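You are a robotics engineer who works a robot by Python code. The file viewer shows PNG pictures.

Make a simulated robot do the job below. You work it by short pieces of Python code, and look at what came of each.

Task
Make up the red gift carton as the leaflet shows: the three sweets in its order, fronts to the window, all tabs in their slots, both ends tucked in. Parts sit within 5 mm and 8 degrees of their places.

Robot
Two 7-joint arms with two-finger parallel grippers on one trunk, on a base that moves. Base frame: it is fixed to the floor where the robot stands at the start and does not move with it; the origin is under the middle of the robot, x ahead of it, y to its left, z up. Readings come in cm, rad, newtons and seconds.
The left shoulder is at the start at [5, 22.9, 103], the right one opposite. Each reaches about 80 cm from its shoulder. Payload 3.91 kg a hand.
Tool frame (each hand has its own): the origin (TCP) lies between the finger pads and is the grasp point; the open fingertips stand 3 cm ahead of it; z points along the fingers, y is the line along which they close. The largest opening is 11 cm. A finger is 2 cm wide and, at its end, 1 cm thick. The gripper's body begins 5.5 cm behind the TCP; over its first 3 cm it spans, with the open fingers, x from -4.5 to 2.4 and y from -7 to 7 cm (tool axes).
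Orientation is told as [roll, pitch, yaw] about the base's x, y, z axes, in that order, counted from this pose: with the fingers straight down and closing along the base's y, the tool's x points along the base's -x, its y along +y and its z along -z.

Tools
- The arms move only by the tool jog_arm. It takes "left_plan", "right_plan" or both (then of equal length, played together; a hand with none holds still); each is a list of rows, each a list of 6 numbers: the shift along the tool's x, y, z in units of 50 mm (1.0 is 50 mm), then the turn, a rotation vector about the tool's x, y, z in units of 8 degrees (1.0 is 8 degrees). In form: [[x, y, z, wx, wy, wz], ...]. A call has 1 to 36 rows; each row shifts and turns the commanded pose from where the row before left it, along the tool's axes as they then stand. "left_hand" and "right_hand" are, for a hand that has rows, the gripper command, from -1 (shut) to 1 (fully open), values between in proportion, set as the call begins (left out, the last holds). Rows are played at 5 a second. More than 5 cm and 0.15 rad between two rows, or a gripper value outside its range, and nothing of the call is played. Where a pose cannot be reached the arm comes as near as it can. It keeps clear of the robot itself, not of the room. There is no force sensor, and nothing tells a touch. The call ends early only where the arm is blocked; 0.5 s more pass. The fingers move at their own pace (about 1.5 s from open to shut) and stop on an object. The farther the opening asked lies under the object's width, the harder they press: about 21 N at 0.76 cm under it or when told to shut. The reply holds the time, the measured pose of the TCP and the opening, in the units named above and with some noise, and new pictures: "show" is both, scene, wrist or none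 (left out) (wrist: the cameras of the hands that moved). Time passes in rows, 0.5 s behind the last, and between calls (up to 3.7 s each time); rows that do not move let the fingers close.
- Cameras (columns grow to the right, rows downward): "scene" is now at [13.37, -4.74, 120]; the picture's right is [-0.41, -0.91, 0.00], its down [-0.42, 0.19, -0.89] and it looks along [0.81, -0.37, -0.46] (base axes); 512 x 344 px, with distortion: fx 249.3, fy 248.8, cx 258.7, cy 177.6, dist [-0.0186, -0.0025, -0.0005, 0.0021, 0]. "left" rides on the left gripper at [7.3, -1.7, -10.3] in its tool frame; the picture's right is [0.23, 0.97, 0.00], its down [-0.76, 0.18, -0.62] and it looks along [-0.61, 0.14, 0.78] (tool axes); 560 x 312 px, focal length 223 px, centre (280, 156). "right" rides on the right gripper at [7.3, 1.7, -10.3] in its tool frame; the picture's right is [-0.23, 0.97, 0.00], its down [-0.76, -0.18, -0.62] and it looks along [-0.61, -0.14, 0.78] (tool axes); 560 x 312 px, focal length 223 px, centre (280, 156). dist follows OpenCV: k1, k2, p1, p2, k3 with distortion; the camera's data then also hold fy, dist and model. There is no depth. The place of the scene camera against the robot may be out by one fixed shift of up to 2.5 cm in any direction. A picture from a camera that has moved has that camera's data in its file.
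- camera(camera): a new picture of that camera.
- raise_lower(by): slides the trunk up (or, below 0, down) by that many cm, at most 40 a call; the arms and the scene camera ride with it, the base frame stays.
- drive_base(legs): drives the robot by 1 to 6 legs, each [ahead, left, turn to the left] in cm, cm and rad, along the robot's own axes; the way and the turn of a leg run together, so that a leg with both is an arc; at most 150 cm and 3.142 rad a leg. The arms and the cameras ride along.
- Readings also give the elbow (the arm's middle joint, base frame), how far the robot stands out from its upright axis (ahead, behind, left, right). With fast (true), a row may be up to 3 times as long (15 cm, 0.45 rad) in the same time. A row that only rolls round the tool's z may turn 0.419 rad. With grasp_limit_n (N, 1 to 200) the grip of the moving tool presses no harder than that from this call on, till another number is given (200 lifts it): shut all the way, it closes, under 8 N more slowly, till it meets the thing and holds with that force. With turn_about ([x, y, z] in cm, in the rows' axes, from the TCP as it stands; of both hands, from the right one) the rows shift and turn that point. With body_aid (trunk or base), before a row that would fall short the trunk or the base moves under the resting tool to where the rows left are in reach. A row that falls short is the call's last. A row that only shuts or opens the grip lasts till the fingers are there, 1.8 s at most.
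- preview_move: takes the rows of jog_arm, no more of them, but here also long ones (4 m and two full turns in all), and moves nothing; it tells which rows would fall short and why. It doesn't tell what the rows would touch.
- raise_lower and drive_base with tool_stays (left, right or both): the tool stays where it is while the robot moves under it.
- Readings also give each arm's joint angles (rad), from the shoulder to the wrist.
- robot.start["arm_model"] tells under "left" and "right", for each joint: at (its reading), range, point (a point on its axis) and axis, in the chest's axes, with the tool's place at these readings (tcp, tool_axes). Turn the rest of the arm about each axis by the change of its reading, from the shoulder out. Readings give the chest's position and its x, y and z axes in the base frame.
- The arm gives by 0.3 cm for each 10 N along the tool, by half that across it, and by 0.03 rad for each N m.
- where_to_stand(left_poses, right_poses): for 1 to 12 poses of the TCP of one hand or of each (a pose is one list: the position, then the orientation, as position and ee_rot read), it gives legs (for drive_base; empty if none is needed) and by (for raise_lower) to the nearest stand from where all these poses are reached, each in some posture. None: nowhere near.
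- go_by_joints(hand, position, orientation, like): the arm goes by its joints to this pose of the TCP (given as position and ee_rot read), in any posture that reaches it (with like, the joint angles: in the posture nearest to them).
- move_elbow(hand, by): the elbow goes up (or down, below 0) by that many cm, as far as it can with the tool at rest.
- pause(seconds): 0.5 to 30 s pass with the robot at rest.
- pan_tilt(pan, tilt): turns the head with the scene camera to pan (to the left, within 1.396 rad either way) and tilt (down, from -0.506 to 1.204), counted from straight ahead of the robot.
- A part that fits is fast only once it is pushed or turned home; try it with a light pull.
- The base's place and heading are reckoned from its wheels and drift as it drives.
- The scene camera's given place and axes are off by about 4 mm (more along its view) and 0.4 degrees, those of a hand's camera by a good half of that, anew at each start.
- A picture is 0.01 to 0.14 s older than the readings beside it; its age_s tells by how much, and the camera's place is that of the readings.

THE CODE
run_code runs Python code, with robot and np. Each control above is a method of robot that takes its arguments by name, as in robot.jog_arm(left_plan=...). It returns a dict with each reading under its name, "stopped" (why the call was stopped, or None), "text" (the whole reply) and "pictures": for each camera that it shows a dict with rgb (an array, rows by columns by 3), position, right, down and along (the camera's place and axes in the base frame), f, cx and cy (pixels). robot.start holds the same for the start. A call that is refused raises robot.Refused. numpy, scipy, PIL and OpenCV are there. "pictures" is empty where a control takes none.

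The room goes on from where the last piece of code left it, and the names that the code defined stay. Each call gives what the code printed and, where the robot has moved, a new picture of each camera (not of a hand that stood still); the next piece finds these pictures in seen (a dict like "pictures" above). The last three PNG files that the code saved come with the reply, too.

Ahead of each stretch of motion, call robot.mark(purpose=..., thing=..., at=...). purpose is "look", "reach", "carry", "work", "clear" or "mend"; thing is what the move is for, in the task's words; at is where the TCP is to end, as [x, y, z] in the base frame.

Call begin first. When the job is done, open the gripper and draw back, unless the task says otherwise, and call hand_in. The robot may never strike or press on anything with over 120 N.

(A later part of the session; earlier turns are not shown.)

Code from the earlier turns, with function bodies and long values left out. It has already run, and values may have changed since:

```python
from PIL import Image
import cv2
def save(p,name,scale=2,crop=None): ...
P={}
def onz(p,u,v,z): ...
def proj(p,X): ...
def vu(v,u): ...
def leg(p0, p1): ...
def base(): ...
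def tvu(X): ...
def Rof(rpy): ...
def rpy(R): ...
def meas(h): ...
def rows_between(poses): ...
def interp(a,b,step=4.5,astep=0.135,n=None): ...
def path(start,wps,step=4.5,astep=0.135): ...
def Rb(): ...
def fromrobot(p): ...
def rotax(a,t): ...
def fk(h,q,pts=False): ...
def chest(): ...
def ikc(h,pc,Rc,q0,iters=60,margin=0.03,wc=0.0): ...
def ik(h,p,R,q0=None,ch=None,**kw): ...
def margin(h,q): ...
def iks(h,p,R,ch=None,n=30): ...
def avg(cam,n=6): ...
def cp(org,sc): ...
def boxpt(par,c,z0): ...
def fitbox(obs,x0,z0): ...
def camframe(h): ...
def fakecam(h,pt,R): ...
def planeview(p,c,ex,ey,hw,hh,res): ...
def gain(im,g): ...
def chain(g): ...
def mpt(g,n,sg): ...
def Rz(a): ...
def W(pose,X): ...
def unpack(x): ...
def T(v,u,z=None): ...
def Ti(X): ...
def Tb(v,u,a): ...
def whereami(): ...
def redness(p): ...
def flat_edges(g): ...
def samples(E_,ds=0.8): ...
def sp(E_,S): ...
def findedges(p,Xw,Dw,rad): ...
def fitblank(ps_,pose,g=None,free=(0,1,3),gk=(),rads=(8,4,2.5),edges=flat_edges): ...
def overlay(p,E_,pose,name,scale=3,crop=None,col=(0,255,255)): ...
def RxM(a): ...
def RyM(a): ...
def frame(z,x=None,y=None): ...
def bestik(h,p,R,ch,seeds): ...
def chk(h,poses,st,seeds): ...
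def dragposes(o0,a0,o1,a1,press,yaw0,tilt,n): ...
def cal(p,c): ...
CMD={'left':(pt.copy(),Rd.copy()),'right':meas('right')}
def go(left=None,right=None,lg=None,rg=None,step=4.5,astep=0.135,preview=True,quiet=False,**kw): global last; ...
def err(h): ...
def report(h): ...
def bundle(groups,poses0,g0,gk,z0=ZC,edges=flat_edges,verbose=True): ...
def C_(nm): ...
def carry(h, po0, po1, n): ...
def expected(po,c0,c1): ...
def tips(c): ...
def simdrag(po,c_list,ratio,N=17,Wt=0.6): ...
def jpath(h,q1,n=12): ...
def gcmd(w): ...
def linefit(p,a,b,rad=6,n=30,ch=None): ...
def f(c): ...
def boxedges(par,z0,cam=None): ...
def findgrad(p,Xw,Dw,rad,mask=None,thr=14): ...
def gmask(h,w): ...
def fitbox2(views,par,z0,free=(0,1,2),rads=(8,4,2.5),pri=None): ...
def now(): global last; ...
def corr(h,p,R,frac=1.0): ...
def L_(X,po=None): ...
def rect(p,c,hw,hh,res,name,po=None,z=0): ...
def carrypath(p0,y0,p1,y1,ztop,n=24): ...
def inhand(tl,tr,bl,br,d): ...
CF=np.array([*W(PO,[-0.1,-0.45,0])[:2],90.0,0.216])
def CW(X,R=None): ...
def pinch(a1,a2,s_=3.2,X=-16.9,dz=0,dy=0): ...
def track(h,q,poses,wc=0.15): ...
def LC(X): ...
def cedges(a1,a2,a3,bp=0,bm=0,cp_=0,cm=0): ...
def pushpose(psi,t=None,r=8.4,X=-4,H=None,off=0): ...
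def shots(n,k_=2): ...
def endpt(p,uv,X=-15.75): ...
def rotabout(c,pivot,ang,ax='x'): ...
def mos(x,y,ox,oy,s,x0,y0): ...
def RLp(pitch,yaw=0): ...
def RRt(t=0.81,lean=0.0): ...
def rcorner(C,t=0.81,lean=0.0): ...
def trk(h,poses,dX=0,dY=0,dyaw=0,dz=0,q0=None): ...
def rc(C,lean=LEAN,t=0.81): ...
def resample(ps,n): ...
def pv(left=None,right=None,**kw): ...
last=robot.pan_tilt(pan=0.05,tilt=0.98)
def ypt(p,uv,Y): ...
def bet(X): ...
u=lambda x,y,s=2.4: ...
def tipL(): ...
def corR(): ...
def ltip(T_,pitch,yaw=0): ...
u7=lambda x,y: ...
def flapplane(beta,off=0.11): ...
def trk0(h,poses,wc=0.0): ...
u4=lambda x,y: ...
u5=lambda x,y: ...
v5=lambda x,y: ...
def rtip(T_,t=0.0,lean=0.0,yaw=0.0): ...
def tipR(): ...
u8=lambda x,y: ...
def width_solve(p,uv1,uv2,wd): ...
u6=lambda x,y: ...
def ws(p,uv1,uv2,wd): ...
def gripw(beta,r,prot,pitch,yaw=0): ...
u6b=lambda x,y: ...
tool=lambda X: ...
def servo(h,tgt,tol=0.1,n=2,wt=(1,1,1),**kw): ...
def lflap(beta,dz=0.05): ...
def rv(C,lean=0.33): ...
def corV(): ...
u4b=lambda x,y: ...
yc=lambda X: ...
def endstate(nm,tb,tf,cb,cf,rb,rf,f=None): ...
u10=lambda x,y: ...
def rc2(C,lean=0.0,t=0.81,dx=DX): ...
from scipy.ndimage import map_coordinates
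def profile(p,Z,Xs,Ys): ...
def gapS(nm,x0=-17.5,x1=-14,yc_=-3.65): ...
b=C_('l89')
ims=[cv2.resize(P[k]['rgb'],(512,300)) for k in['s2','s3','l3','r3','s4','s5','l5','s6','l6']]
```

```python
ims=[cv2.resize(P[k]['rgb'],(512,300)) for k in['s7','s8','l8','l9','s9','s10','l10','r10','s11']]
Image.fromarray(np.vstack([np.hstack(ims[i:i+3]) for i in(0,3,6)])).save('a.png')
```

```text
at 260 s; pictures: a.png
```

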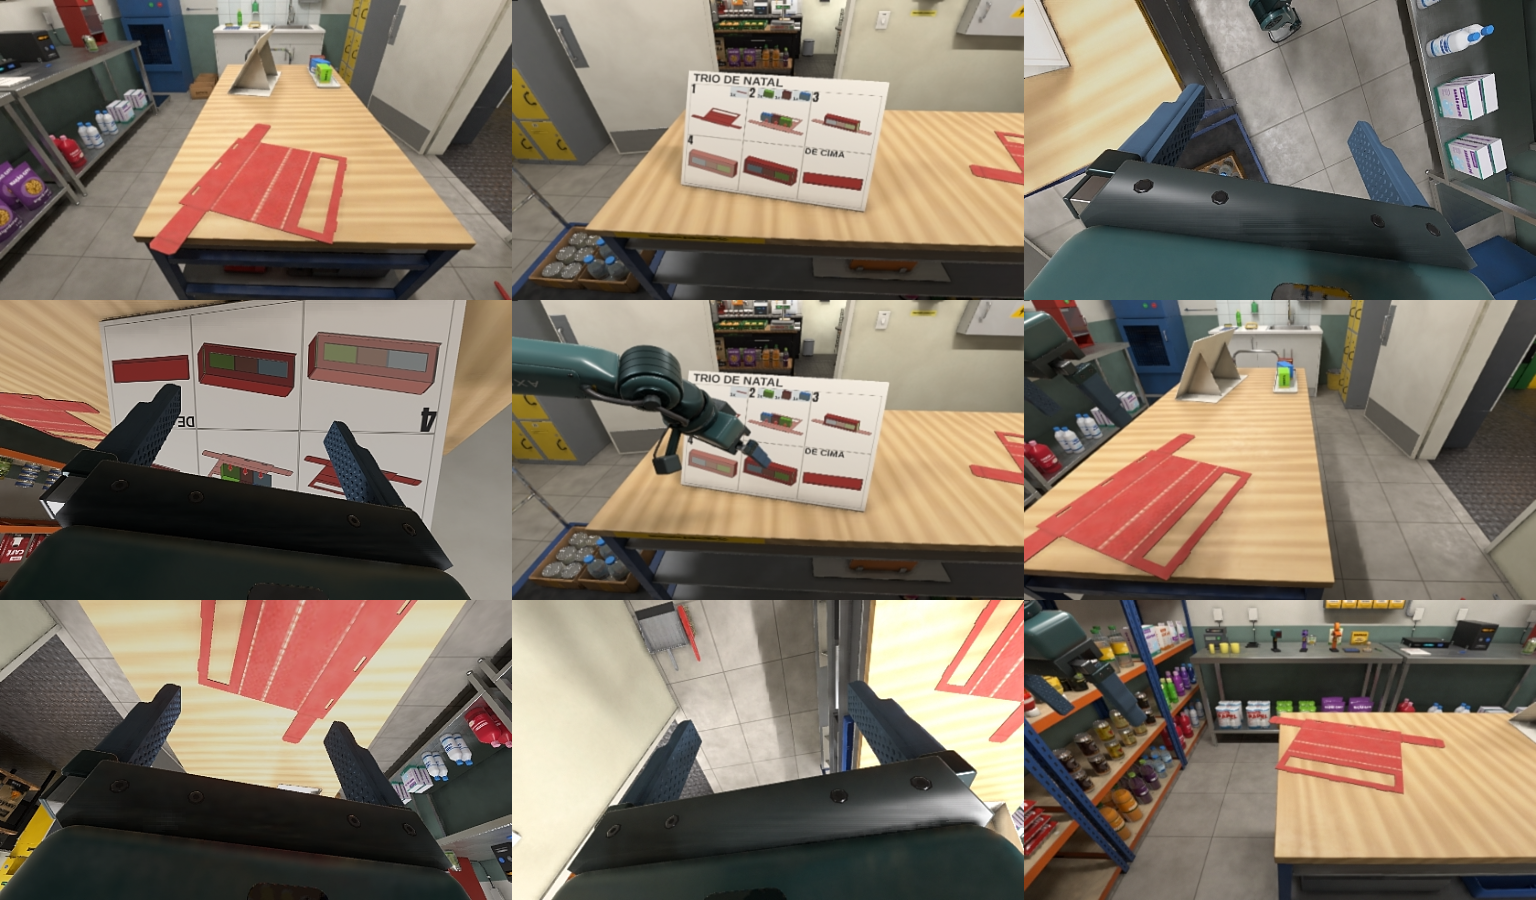

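```python
im=P['l9']['rgb'][::-1,::-1]
H_,W_=im.shape[:2]
save(np.clip(255*(im/255.)**0.6*1.2,0,255).astype(np.uint8),'a.png',9,(W_-365,H_-110,W_-205,H_-20))
save(np.clip(255*(im/255.)**0.6*1.2,0,255).astype(np.uint8),'b.png',9,(W_-490,H_-110,W_-325,H_-20))
save(np.clip(255*(im/255.)**0.6*1.2,0,255).astype(np.uint8),'c.png',12,(W_-215,H_-100,W_-112,H_-45))
```

```text
at 260 s; pictures: a.png, b.png, c.png
```

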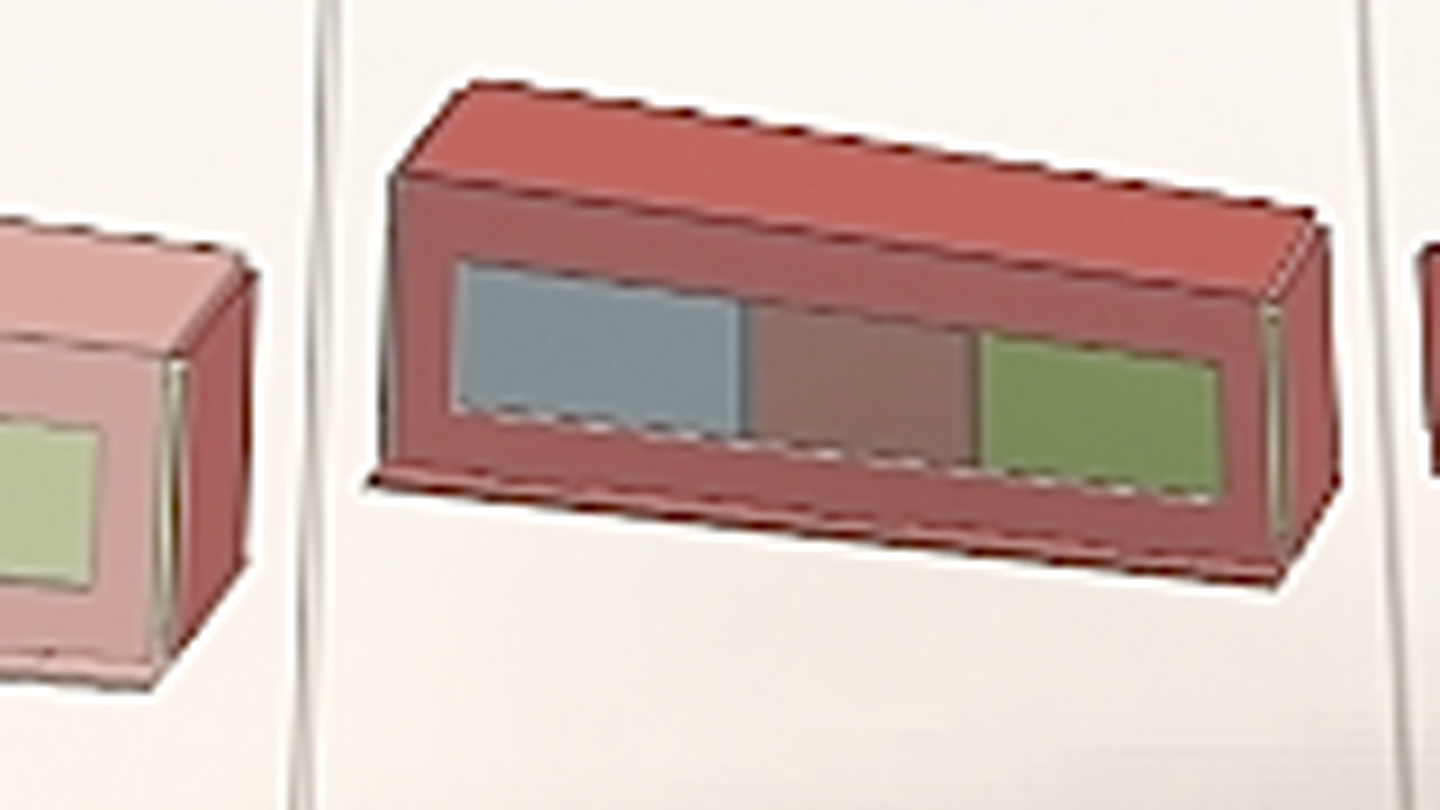

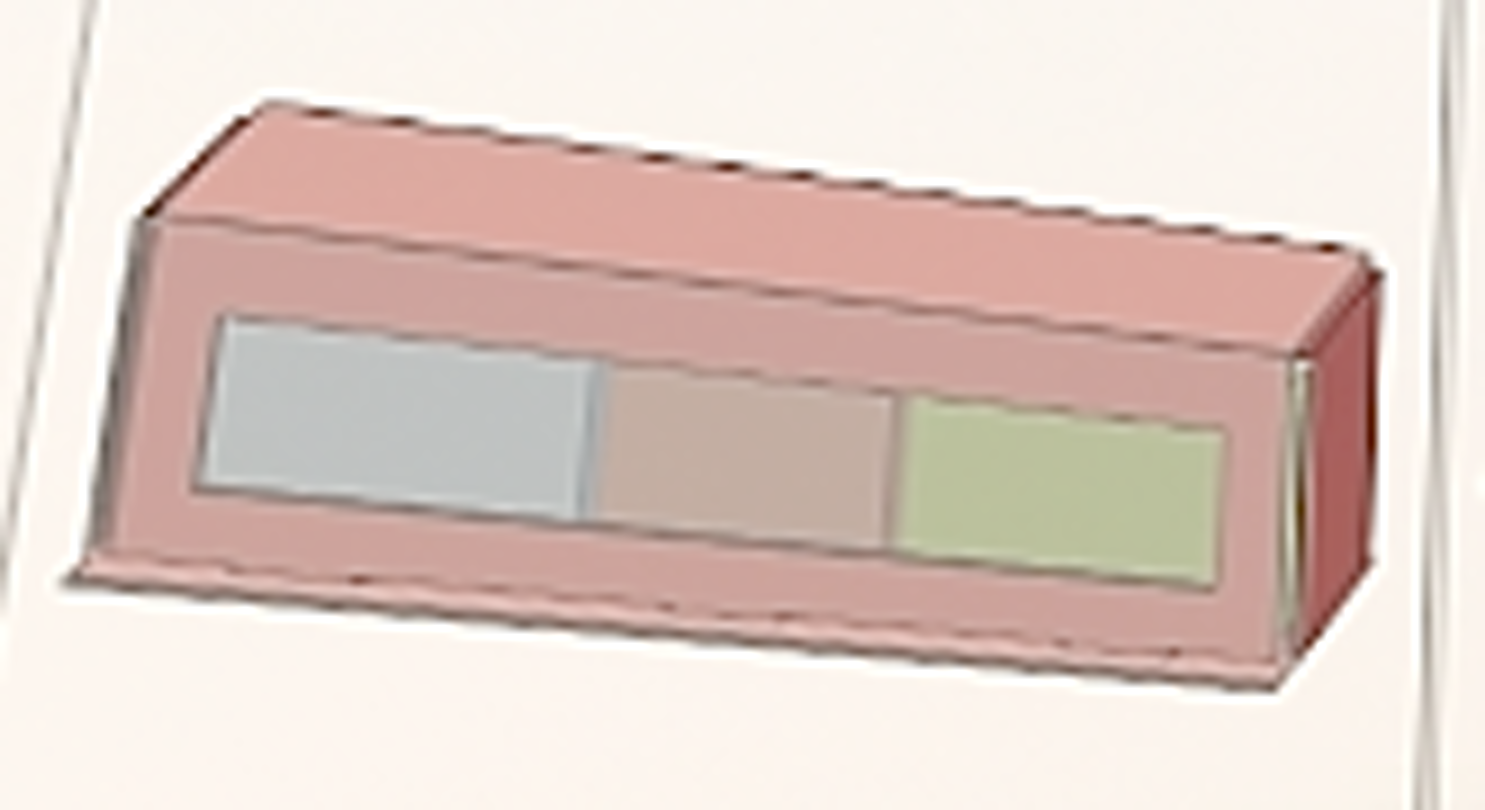

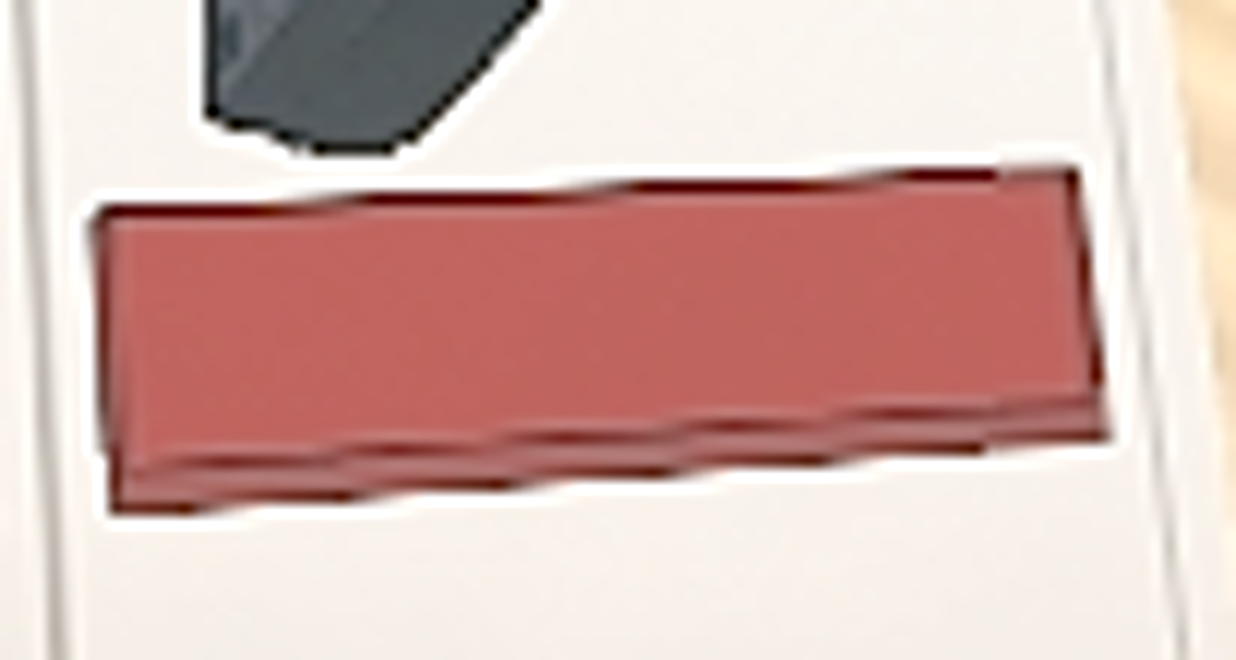

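```python
CMD['left']=meas('left');FY=-3.48
w1=ltip([-16.7,FY,3.3],0.0)
robot.mark(purpose='mend',thing='near end flap edges',at=list(ltip([-15.4,FY,3.3],0.0)[0]))
ok=go(left=[ltip([-17.4,-3.2,5.6],0.06),w1],lg=gcmd(6.1));print(tipL(),last['left_grip_width'])
CMD['left']=meas('left')
ok=go(left=[ltip([-16.0,FY,3.3],0.0),ltip([-15.35,FY,3.3],0.0)]);print(tipL(),tipR(),last['left_grip_width'])
shots(90,6);save(gain(P['l90']['rgb'],1.6),'a.png',6,(190,0,400,200));save(gain(P['s90']['rgb'],1.3),'b.png',10,(230,125,330,225))
```

```text
left at [44.21 19.73 93.24] err [ 0.179  0.021 -0.06 ] [ 0.006 -0.002  0.003] grip 6.06 q [ 0.73  0.58 -1.93  2.12 -1.12 -1.33 -1.36]
[-16.521  -3.488   3.251] 6.06
left at [44.96 19.82 93.15] err [-0.39  -0.178 -0.15 ] [-0.008  0.001  0.007] grip 6.06 q [ 0.73  0.57 -1.91  2.1  -1.09 -1.32 -1.35]
[-15.769  -3.552   3.143] [ 0.487 -3.443  7.31 ] 6.06
at 261 s; pictures: scene, left, a.png, b.png
```

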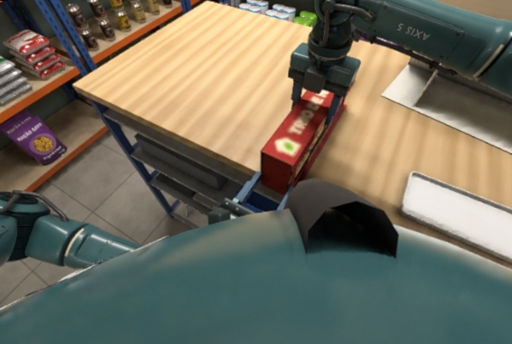

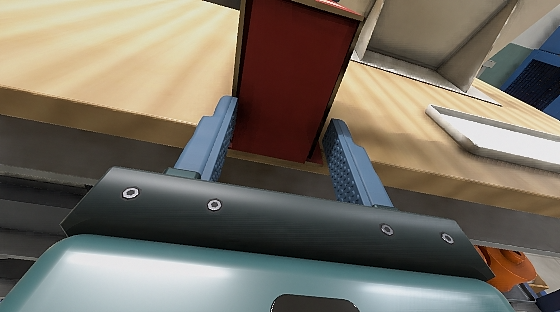

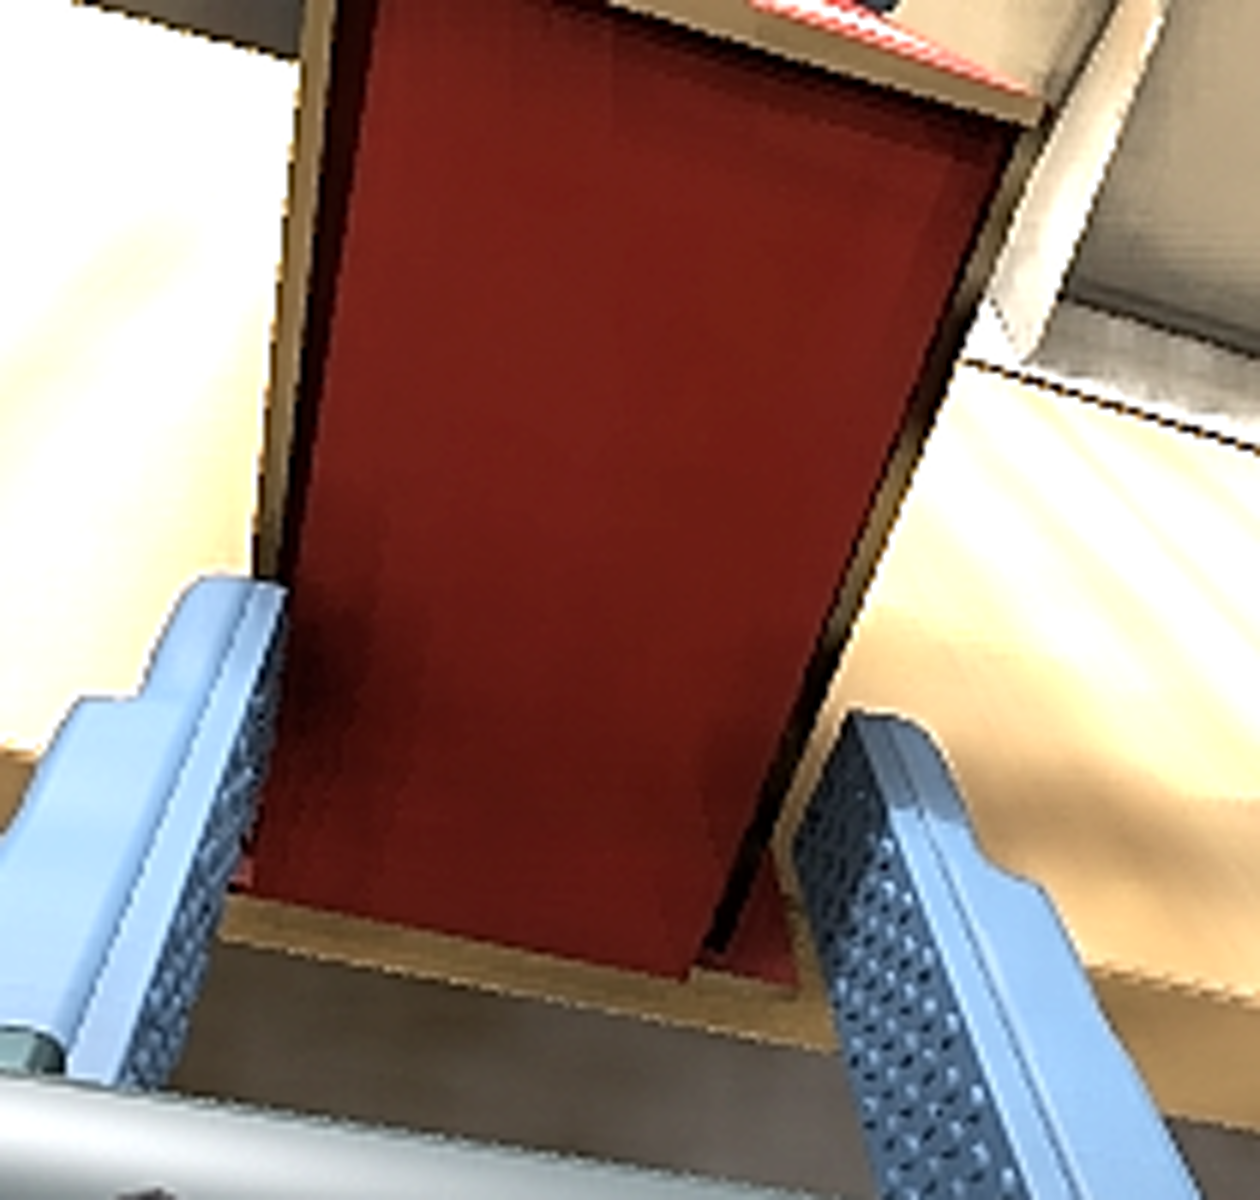

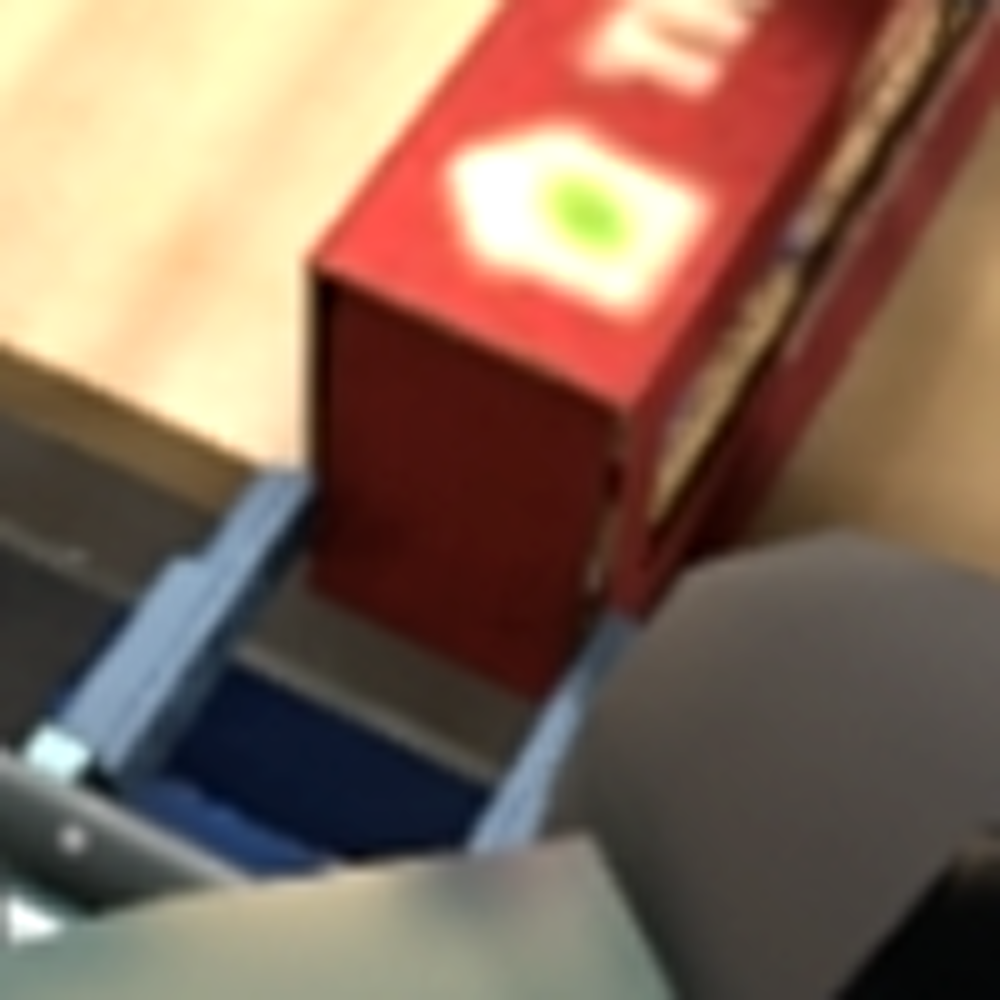

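```python
b=C_('l90');p,R=meas('left')
print('root',[tool(x) for x in ws(b,u6b(250,890),u6b(688,982),5.62)],ws(b,u6b(250,890),u6b(688,982),5.62))
for X in(-15.3,-15.5,-15.7):
    print(X,[ (nm,tool(endpt(b,u6b(*uv),X))) for nm,uv in [('fb',(298,560)),('ff',(797,700)),('sb',(252,560)),('sf',(838,690))]])
save(np.clip(255*(P['l90']['rgb']/255.)**0.6*1.2,0,255).astype(np.uint8),'a.png',12,(220,85,345,170))
```

```text
root [array([-2.85, -2.88,  3.02]), array([-2.97,  2.74,  2.92])] (array([-15.68,  -0.69,   0.27]), array([-15.74,  -6.31,   0.19]))
-15.3 [('fb', array([ 1.33, -2.82,  3.38])), ('ff', array([0.97, 2.86, 3.35])), ('sb', array([ 1.22, -3.3 ,  3.39])), ('sf', array([1.19, 3.26, 3.34]))]
-15.5 [('fb', array([ 1.42, -2.81,  3.18])), ('ff', array([1.06, 2.79, 3.15])), ('sb', array([ 1.31, -3.27,  3.19])), ('sf', array([1.29, 3.19, 3.15]))]
-15.7 [('fb', array([ 1.51, -2.79,  2.98])), ('ff', array([1.16, 2.73, 2.95])), ('sb', array([ 1.4 , -3.25,  2.99])), ('sf', array([1.38, 3.12, 2.95]))]
at 261 s; pictures: a.png
```

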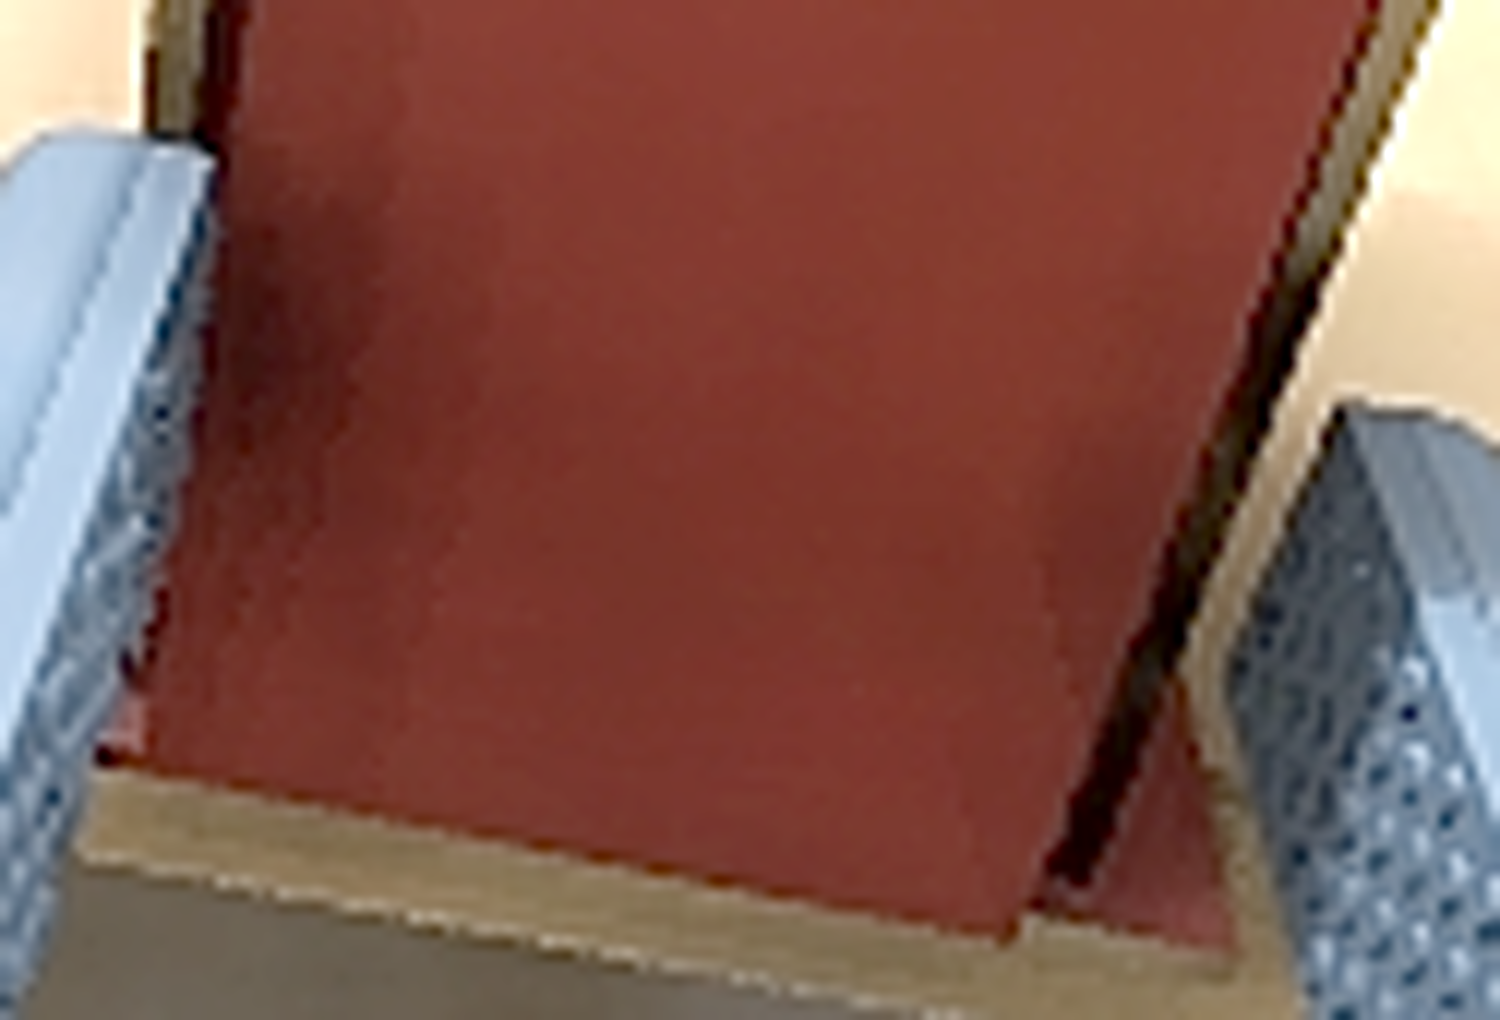

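```python
def flaplean(nm,Zs,X0=-15.4,yc_=-3.55,show=None):
    p=C_(nm);Ys=np.arange(yc_-3.9,yc_+3.9,0.01);cam=LC(p['position']);out=[];rows=[]
    im=p['rgb'].astype(float)
    for Z in Zs:
        acc=0
        for dz in np.linspace(-0.25,0.25,9):
            uv=proj(p,W(CF,np.c_[np.full_like(Ys,X0),Ys,np.full_like(Ys,Z+dz)]));acc=acc+np.array([map_coordinates(im[...,c],[uv[:,1],uv[:,0]],order=3) for c in range(3)])/9
        red=acc[0]-acc[1];g=np.gradient(red);gg=np.gradient(acc[1]);rows.append(acc)
        def pk(sig,lo,hi):
            m=(Ys>yc_+lo)&(Ys<yc_+hi);s_=np.clip(sig[m],0,None);s_=np.clip(s_-0.5*s_.max(),0,None);return (Ys[m]*s_).sum()/s_.sum()
        yf=pk(g,-3.25,-2.4);yb=pk(-g,2.4,3.15);k_=5.62/(yb-yf)
        sf=pk(-gg,-3.8,-2.9);sb=pk(gg,2.9,3.7)
        X=cam[0]+(X0-cam[0])*k_;Zt=cam[2]+(Z-cam[2])*k_
        print(nm,'Z %.1f flap w %.2f -> X %.2f Yc %.2f | sleeve w %.2f c %.2f'%(Zt,yb-yf,X,cam[1]+((yb+yf)/2-cam[1])*k_,sb-sf,(sb+sf)/2))
flaplean('l89',[1,2.5,4,5.5,7,8.5],yc_=-3.62)
flaplean('l90',[5,6,7,8,9],yc_=-3.5)
flaplean('l86',[1,2.5,4,5.5,7,8.5],yc_=-3.58)
```

```text
l89 Z 1.7 flap w 5.88 -> X -16.03 Yc -3.59 | sleeve w 6.36 c -3.72
l89 Z 3.0 flap w 5.81 -> X -15.88 Yc -3.60 | sleeve w 6.68 c -3.66
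l89 Z 4.5 flap w 5.84 -> X -15.94 Yc -3.56 | sleeve w 6.56 c -3.58
l89 Z 5.8 flap w 5.78 -> X -15.80 Yc -3.58 | sleeve w 6.53 c -3.55
l89 Z 7.2 flap w 5.73 -> X -15.67 Yc -3.63 | sleeve w 6.52 c -3.54
l89 Z 8.6 flap w 5.67 -> X -15.53 Yc -3.64 | sleeve w 6.49 c -3.51
l90 Z 5.0 flap w 5.59 -> X -15.34 Yc -3.52 | sleeve w 6.42 c -3.44
l90 Z 5.9 flap w 5.56 -> X -15.25 Yc -3.53 | sleeve w 6.42 c -3.43
l90 Z 6.9 flap w 5.53 -> X -15.18 Yc -3.54 | sleeve w 6.41 c -3.41
l90 Z 7.9 flap w 5.50 -> X -15.11 Yc -3.54 | sleeve w 6.39 c -3.39
l90 Z 9.0 flap w 5.46 -> X -15.02 Yc -3.55 | sleeve w 6.14 c -3.49
l86 Z 1.6 flap w 5.84 -> X -15.96 Yc -3.51 | sleeve w 6.36 c -3.62
l86 Z 3.0 flap w 5.84 -> X -15.96 Yc -3.53 | sleeve w 6.53 c -3.51
l86 Z 4.8 flap w 6.00 -> X -16.36 Yc -3.42 | sleeve w 6.50 c -3.49
l86 Z 6.2 flap w 6.02 -> X -16.40 Yc -3.41 | sleeve w 6.49 c -3.46
l86 Z 7.5 flap w 5.95 -> X -16.23 Yc -3.47 | sleeve w 6.48 c -3.45
l86 Z 8.9 flap w 5.90 -> X -16.11 Yc -3.49 | sleeve w 6.46 c -3.43
at 261 s; pictures: none, as the robot has not moved
```

```python
CMD['left']=meas('left');FY=-3.3
robot.mark(purpose='mend',thing='near end flap edges',at=list(ltip([-15.6,FY,2.0],0.0)[0]))
ok=go(left=[ltip([-16.45,-3.45,2.9],0.0),ltip([-16.4,FY,2.0],0.0)]);print(tipL(),tipR())
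shots(91,6);b=C_('l91');p,R=meas('left')
save(np.clip(255*(P['l91']['rgb']/255.)**0.6*1.2,0,255).astype(np.uint8),'a.png',12,(220,65,345,150))
flaplean('l91',[4.5,5.5,6.5,7.5],yc_=-3.5)
```

```text
left at [44.55 19.82 92.15] err [ 0.264 -0.129  0.15 ] [ 0.007  0.001 -0.008] grip 6.06 q [ 0.72  0.59 -1.93  2.08 -1.13 -1.3  -1.33]
[-16.17   -3.505   2.151] [ 0.28  -3.31   7.201]
l91 Z 4.5 flap w 5.66 -> X -15.50 Yc -3.59 | sleeve w 6.46 c -3.52
l91 Z 5.5 flap w 5.61 -> X -15.37 Yc -3.59 | sleeve w 6.46 c -3.51
l91 Z 6.5 flap w 5.57 -> X -15.27 Yc -3.61 | sleeve w 6.46 c -3.49
l91 Z 7.5 flap w 5.55 -> X -15.24 Yc -3.62 | sleeve w 6.45 c -3.48
at 262 s; pictures: scene, left, a.png
```

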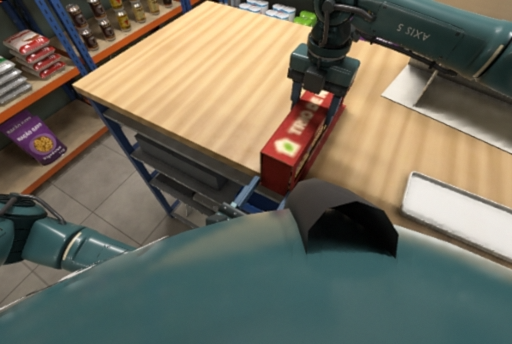

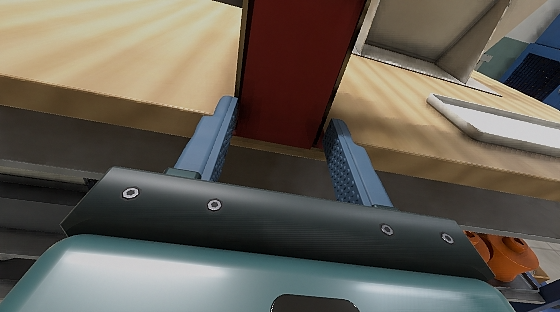

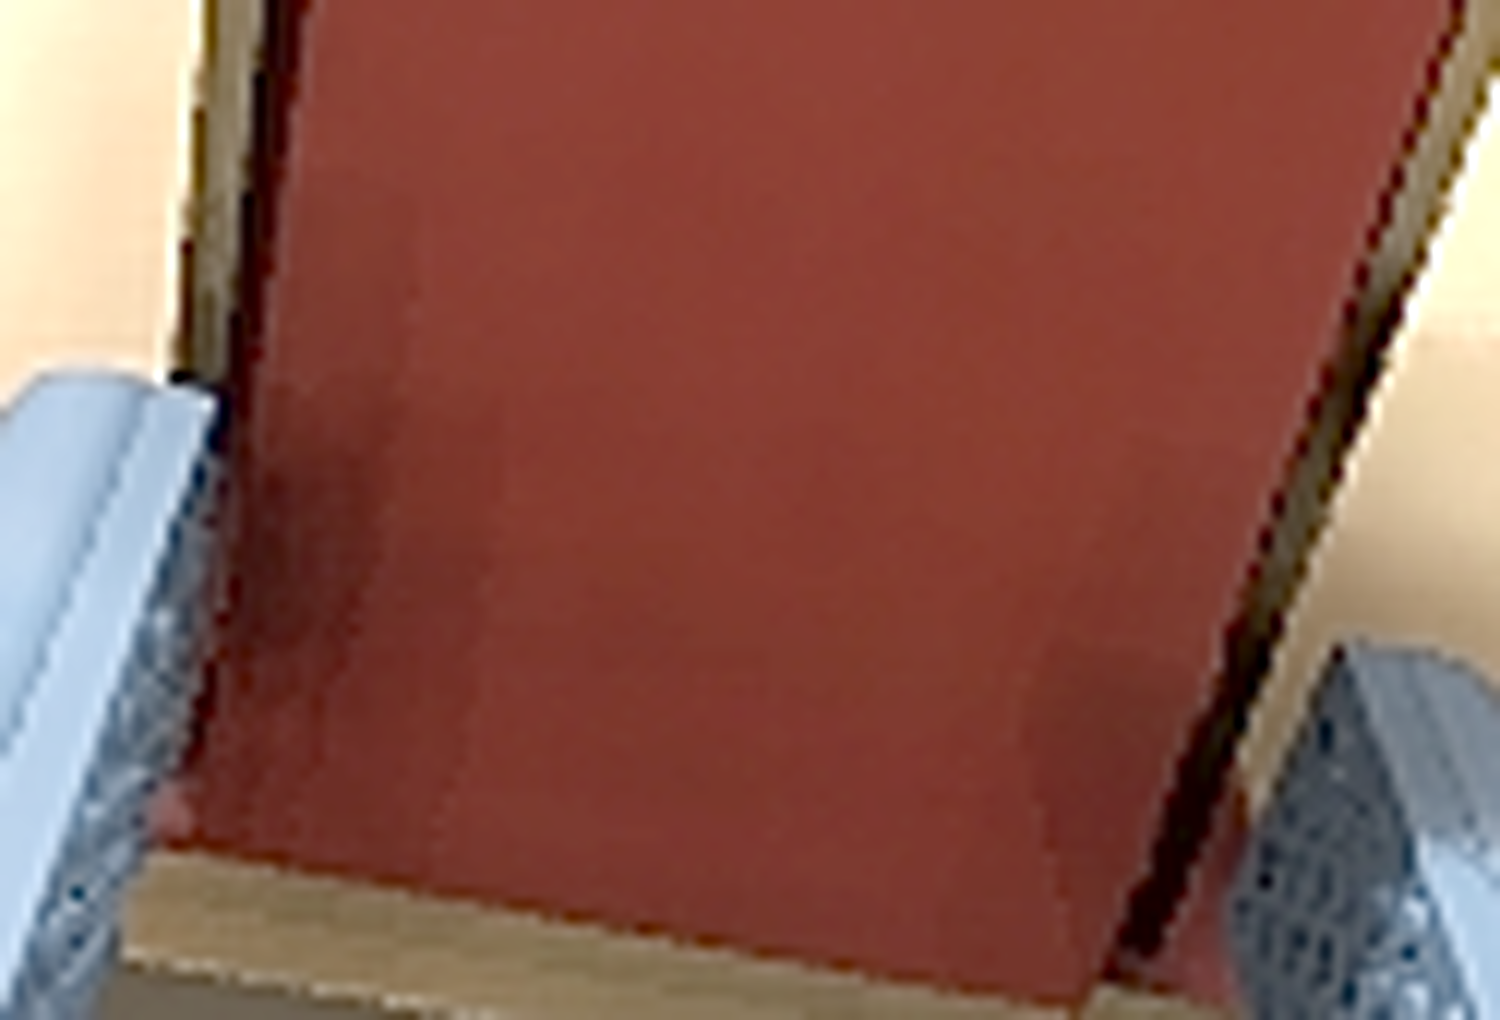

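```python
CMD['left']=meas('left')
ok=go(left=[ltip([-16.1,-3.35,2.1],0.0),ltip([-15.5,-3.33,2.1],0.0)]);print(tipL(),tipR())
shots(92,6);b=C_('l92');p,R=meas('left')
save(np.clip(255*(P['l92']['rgb']/255.)**0.6*1.2,0,255).astype(np.uint8),'a.png',12,(220,75,345,160))
flaplean('l92',[4.5,5.5,6.5,7.5],yc_=-3.5)
```

```text
left at [45.15 20.16 92.1 ] err [-0.021  0.047  0.   ] [-0.001 -0.005 -0.001] grip 6.06 q [ 0.72  0.58 -1.92  2.06 -1.13 -1.3  -1.31]
[-15.511  -3.283   2.112] [ 0.305 -3.314  7.201]
l92 Z 4.5 flap w 5.66 -> X -15.49 Yc -3.65 | sleeve w 6.44 c -3.56
l92 Z 5.5 flap w 5.60 -> X -15.35 Yc -3.65 | sleeve w 6.45 c -3.55
l92 Z 6.5 flap w 5.57 -> X -15.28 Yc -3.65 | sleeve w 6.44 c -3.54
l92 Z 7.5 flap w 5.55 -> X -15.23 Yc -3.66 | sleeve w 6.43 c -3.53
at 263 s; pictures: scene, left, a.png
```

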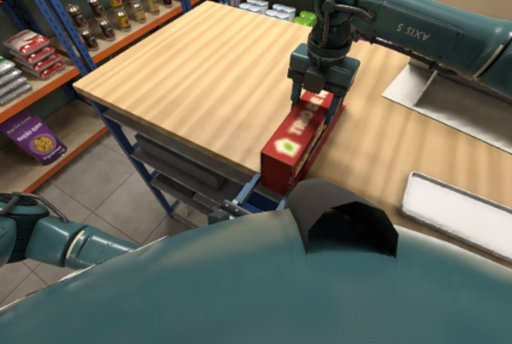

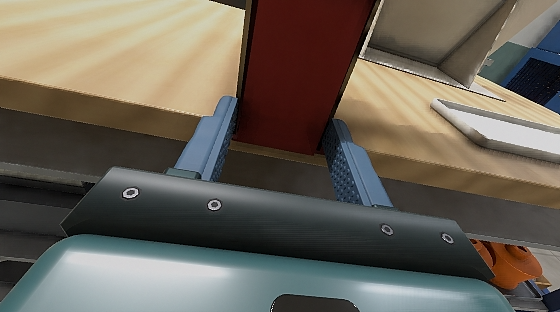

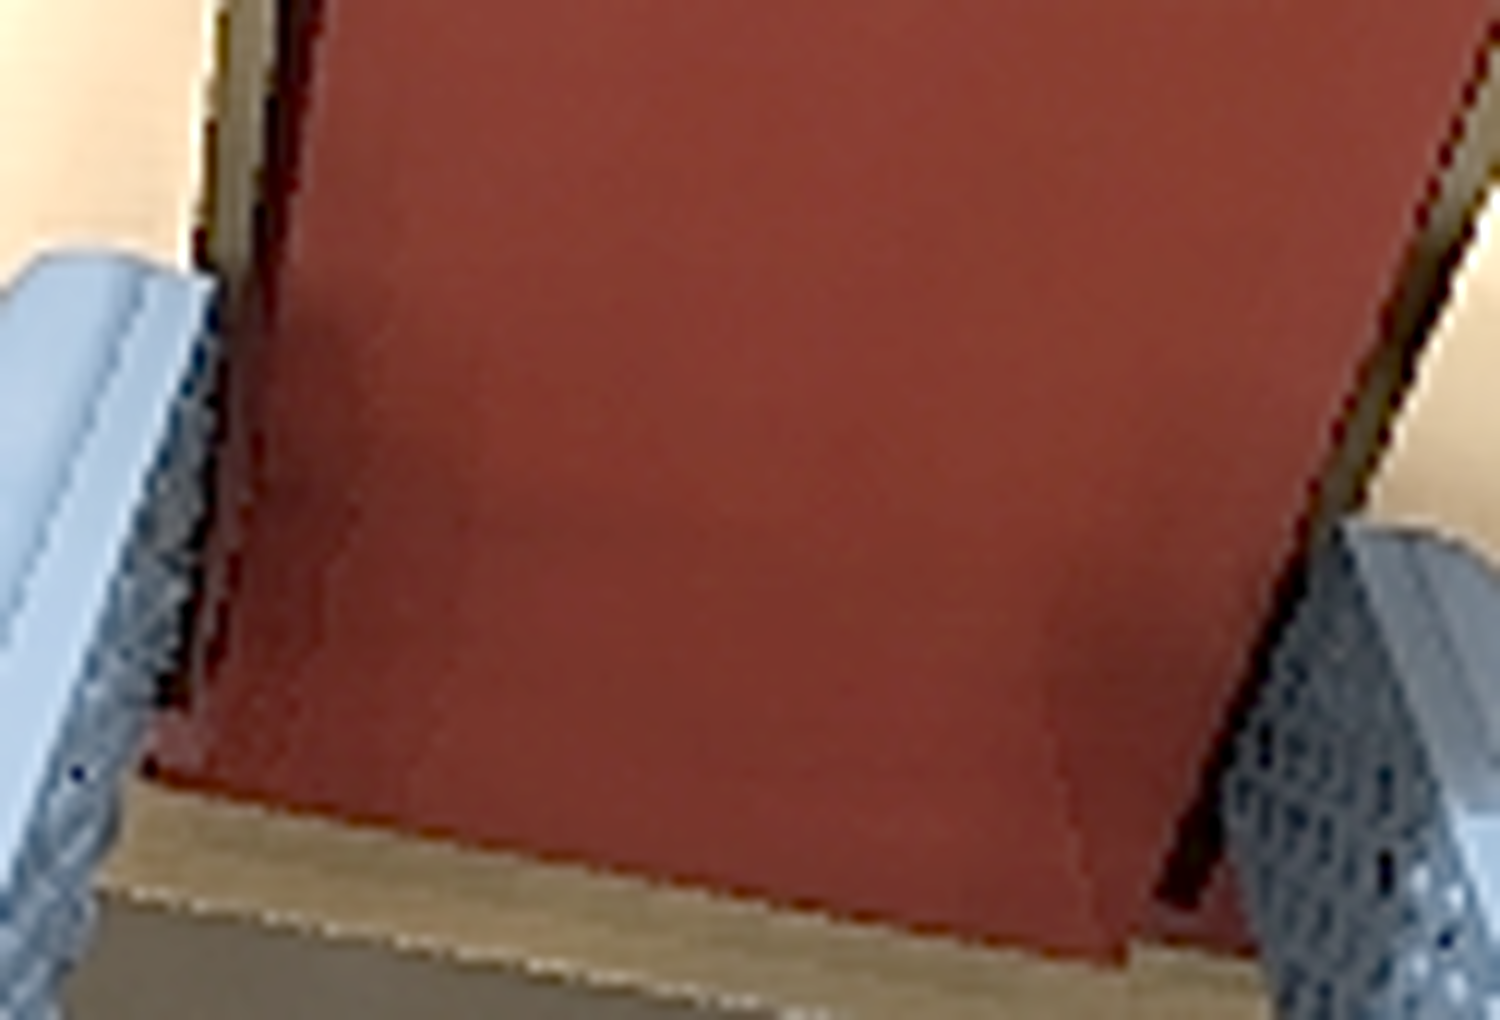

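```python
w=ltip([-15.45,-3.45,2.1],0.0)
ok=go(left=[w],lg=-1);print(tipL(),tipR(),last['left_grip_width'])
shots(93,6)
flaplean('l93',[4.5,5.5,6.5,7.5],yc_=-3.5)
save(np.clip(255*(P['l93']['rgb']/255.)**0.6*1.2,0,255).astype(np.uint8),'a.png',12,(220,75,345,160))
```

```text
left at [45.14 20.11 92.14] err [-0.106  0.104  0.04 ] [0.    0.    0.001] grip 5.47 q [ 0.72  0.58 -1.92  2.06 -1.12 -1.3  -1.32]
[-15.531  -3.324   2.14 ] [ 0.299 -3.314  7.221] 5.47
l93 Z 4.5 flap w 5.67 -> X -15.52 Yc -3.54 | sleeve w 6.44 c -3.45
l93 Z 5.5 flap w 5.62 -> X -15.39 Yc -3.54 | sleeve w 6.45 c -3.45
l93 Z 6.5 flap w 5.58 -> X -15.31 Yc -3.55 | sleeve w 6.45 c -3.44
l93 Z 7.5 flap w 5.57 -> X -15.27 Yc -3.56 | sleeve w 6.44 c -3.43
at 264 s; pictures: scene, left, a.png
```

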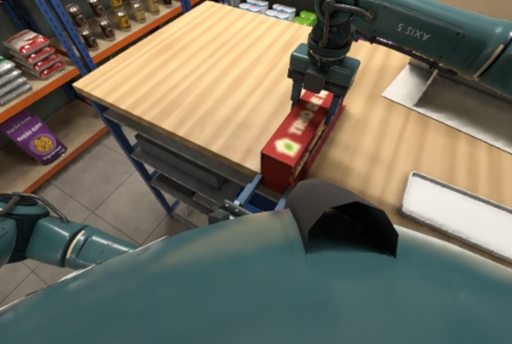

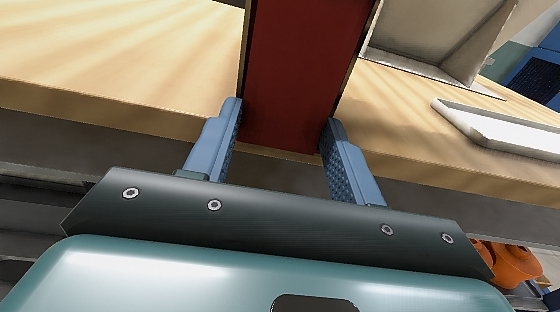

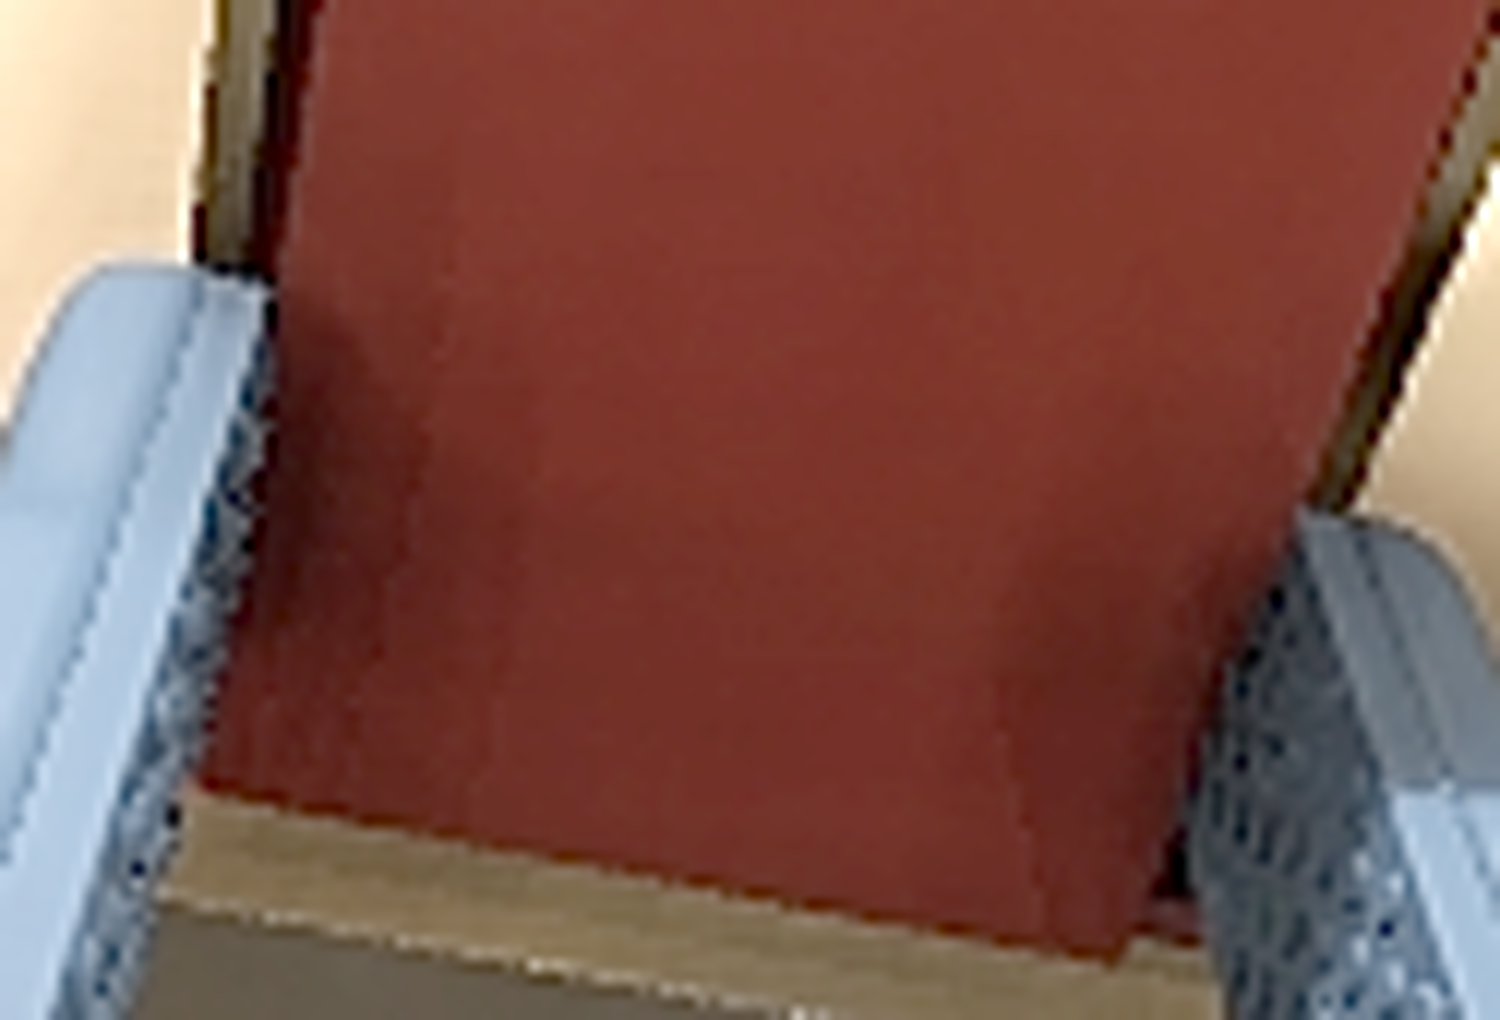

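```python
LG=meas('left');CMD['left']=LG;B0=94.6;HX=-15.9;HZ=0.15
wl=[lflap(92.6,0),lflap(90.6,0)]
robot.mark(purpose='mend',thing='set the near end flap square',at=list(wl[-1][0]))
ok=go(left=wl);print(tipL(),tipR(),last['left_grip_width'])
shots(94,8);gapS('s94')
flaplean('l94',[4.5,5.5,6.5,7.5,8.3],yc_=-3.5)
save(gain(P['l94']['rgb'],1.6),'a.png',6,(190,0,400,200));save(gain(P['s94']['rgb'],1.3),'b.png',10,(230,125,330,225))
```

```text
left at [45.02 19.87 92.  ] err [ 0.01  -0.212  0.041] [-0.002  0.002 -0.002] grip 5.47 q [ 0.72  0.56 -1.94  2.02 -1.2  -1.33 -1.27]
[-15.707  -3.539   2.196] [ 0.32  -3.343  7.221] 5.47
s94 [(-15.96, 2.3), (-15.36, 4.1)]
l94 Z 4.6 flap w 5.83 -> X -15.90 Yc -3.57 | sleeve w 6.48 c -3.49
l94 Z 5.6 flap w 5.81 -> X -15.85 Yc -3.57 | sleeve w 6.48 c -3.48
l94 Z 6.6 flap w 5.80 -> X -15.83 Yc -3.58 | sleeve w 6.49 c -3.47
l94 Z 7.5 flap w 5.80 -> X -15.84 Yc -3.59 | sleeve w 6.21 c -3.60
l94 Z 8.3 flap w 5.72 -> X -15.65 Yc -3.65 | sleeve w 6.41 c -3.48
at 265 s; pictures: scene, left, a.png, b.png
```

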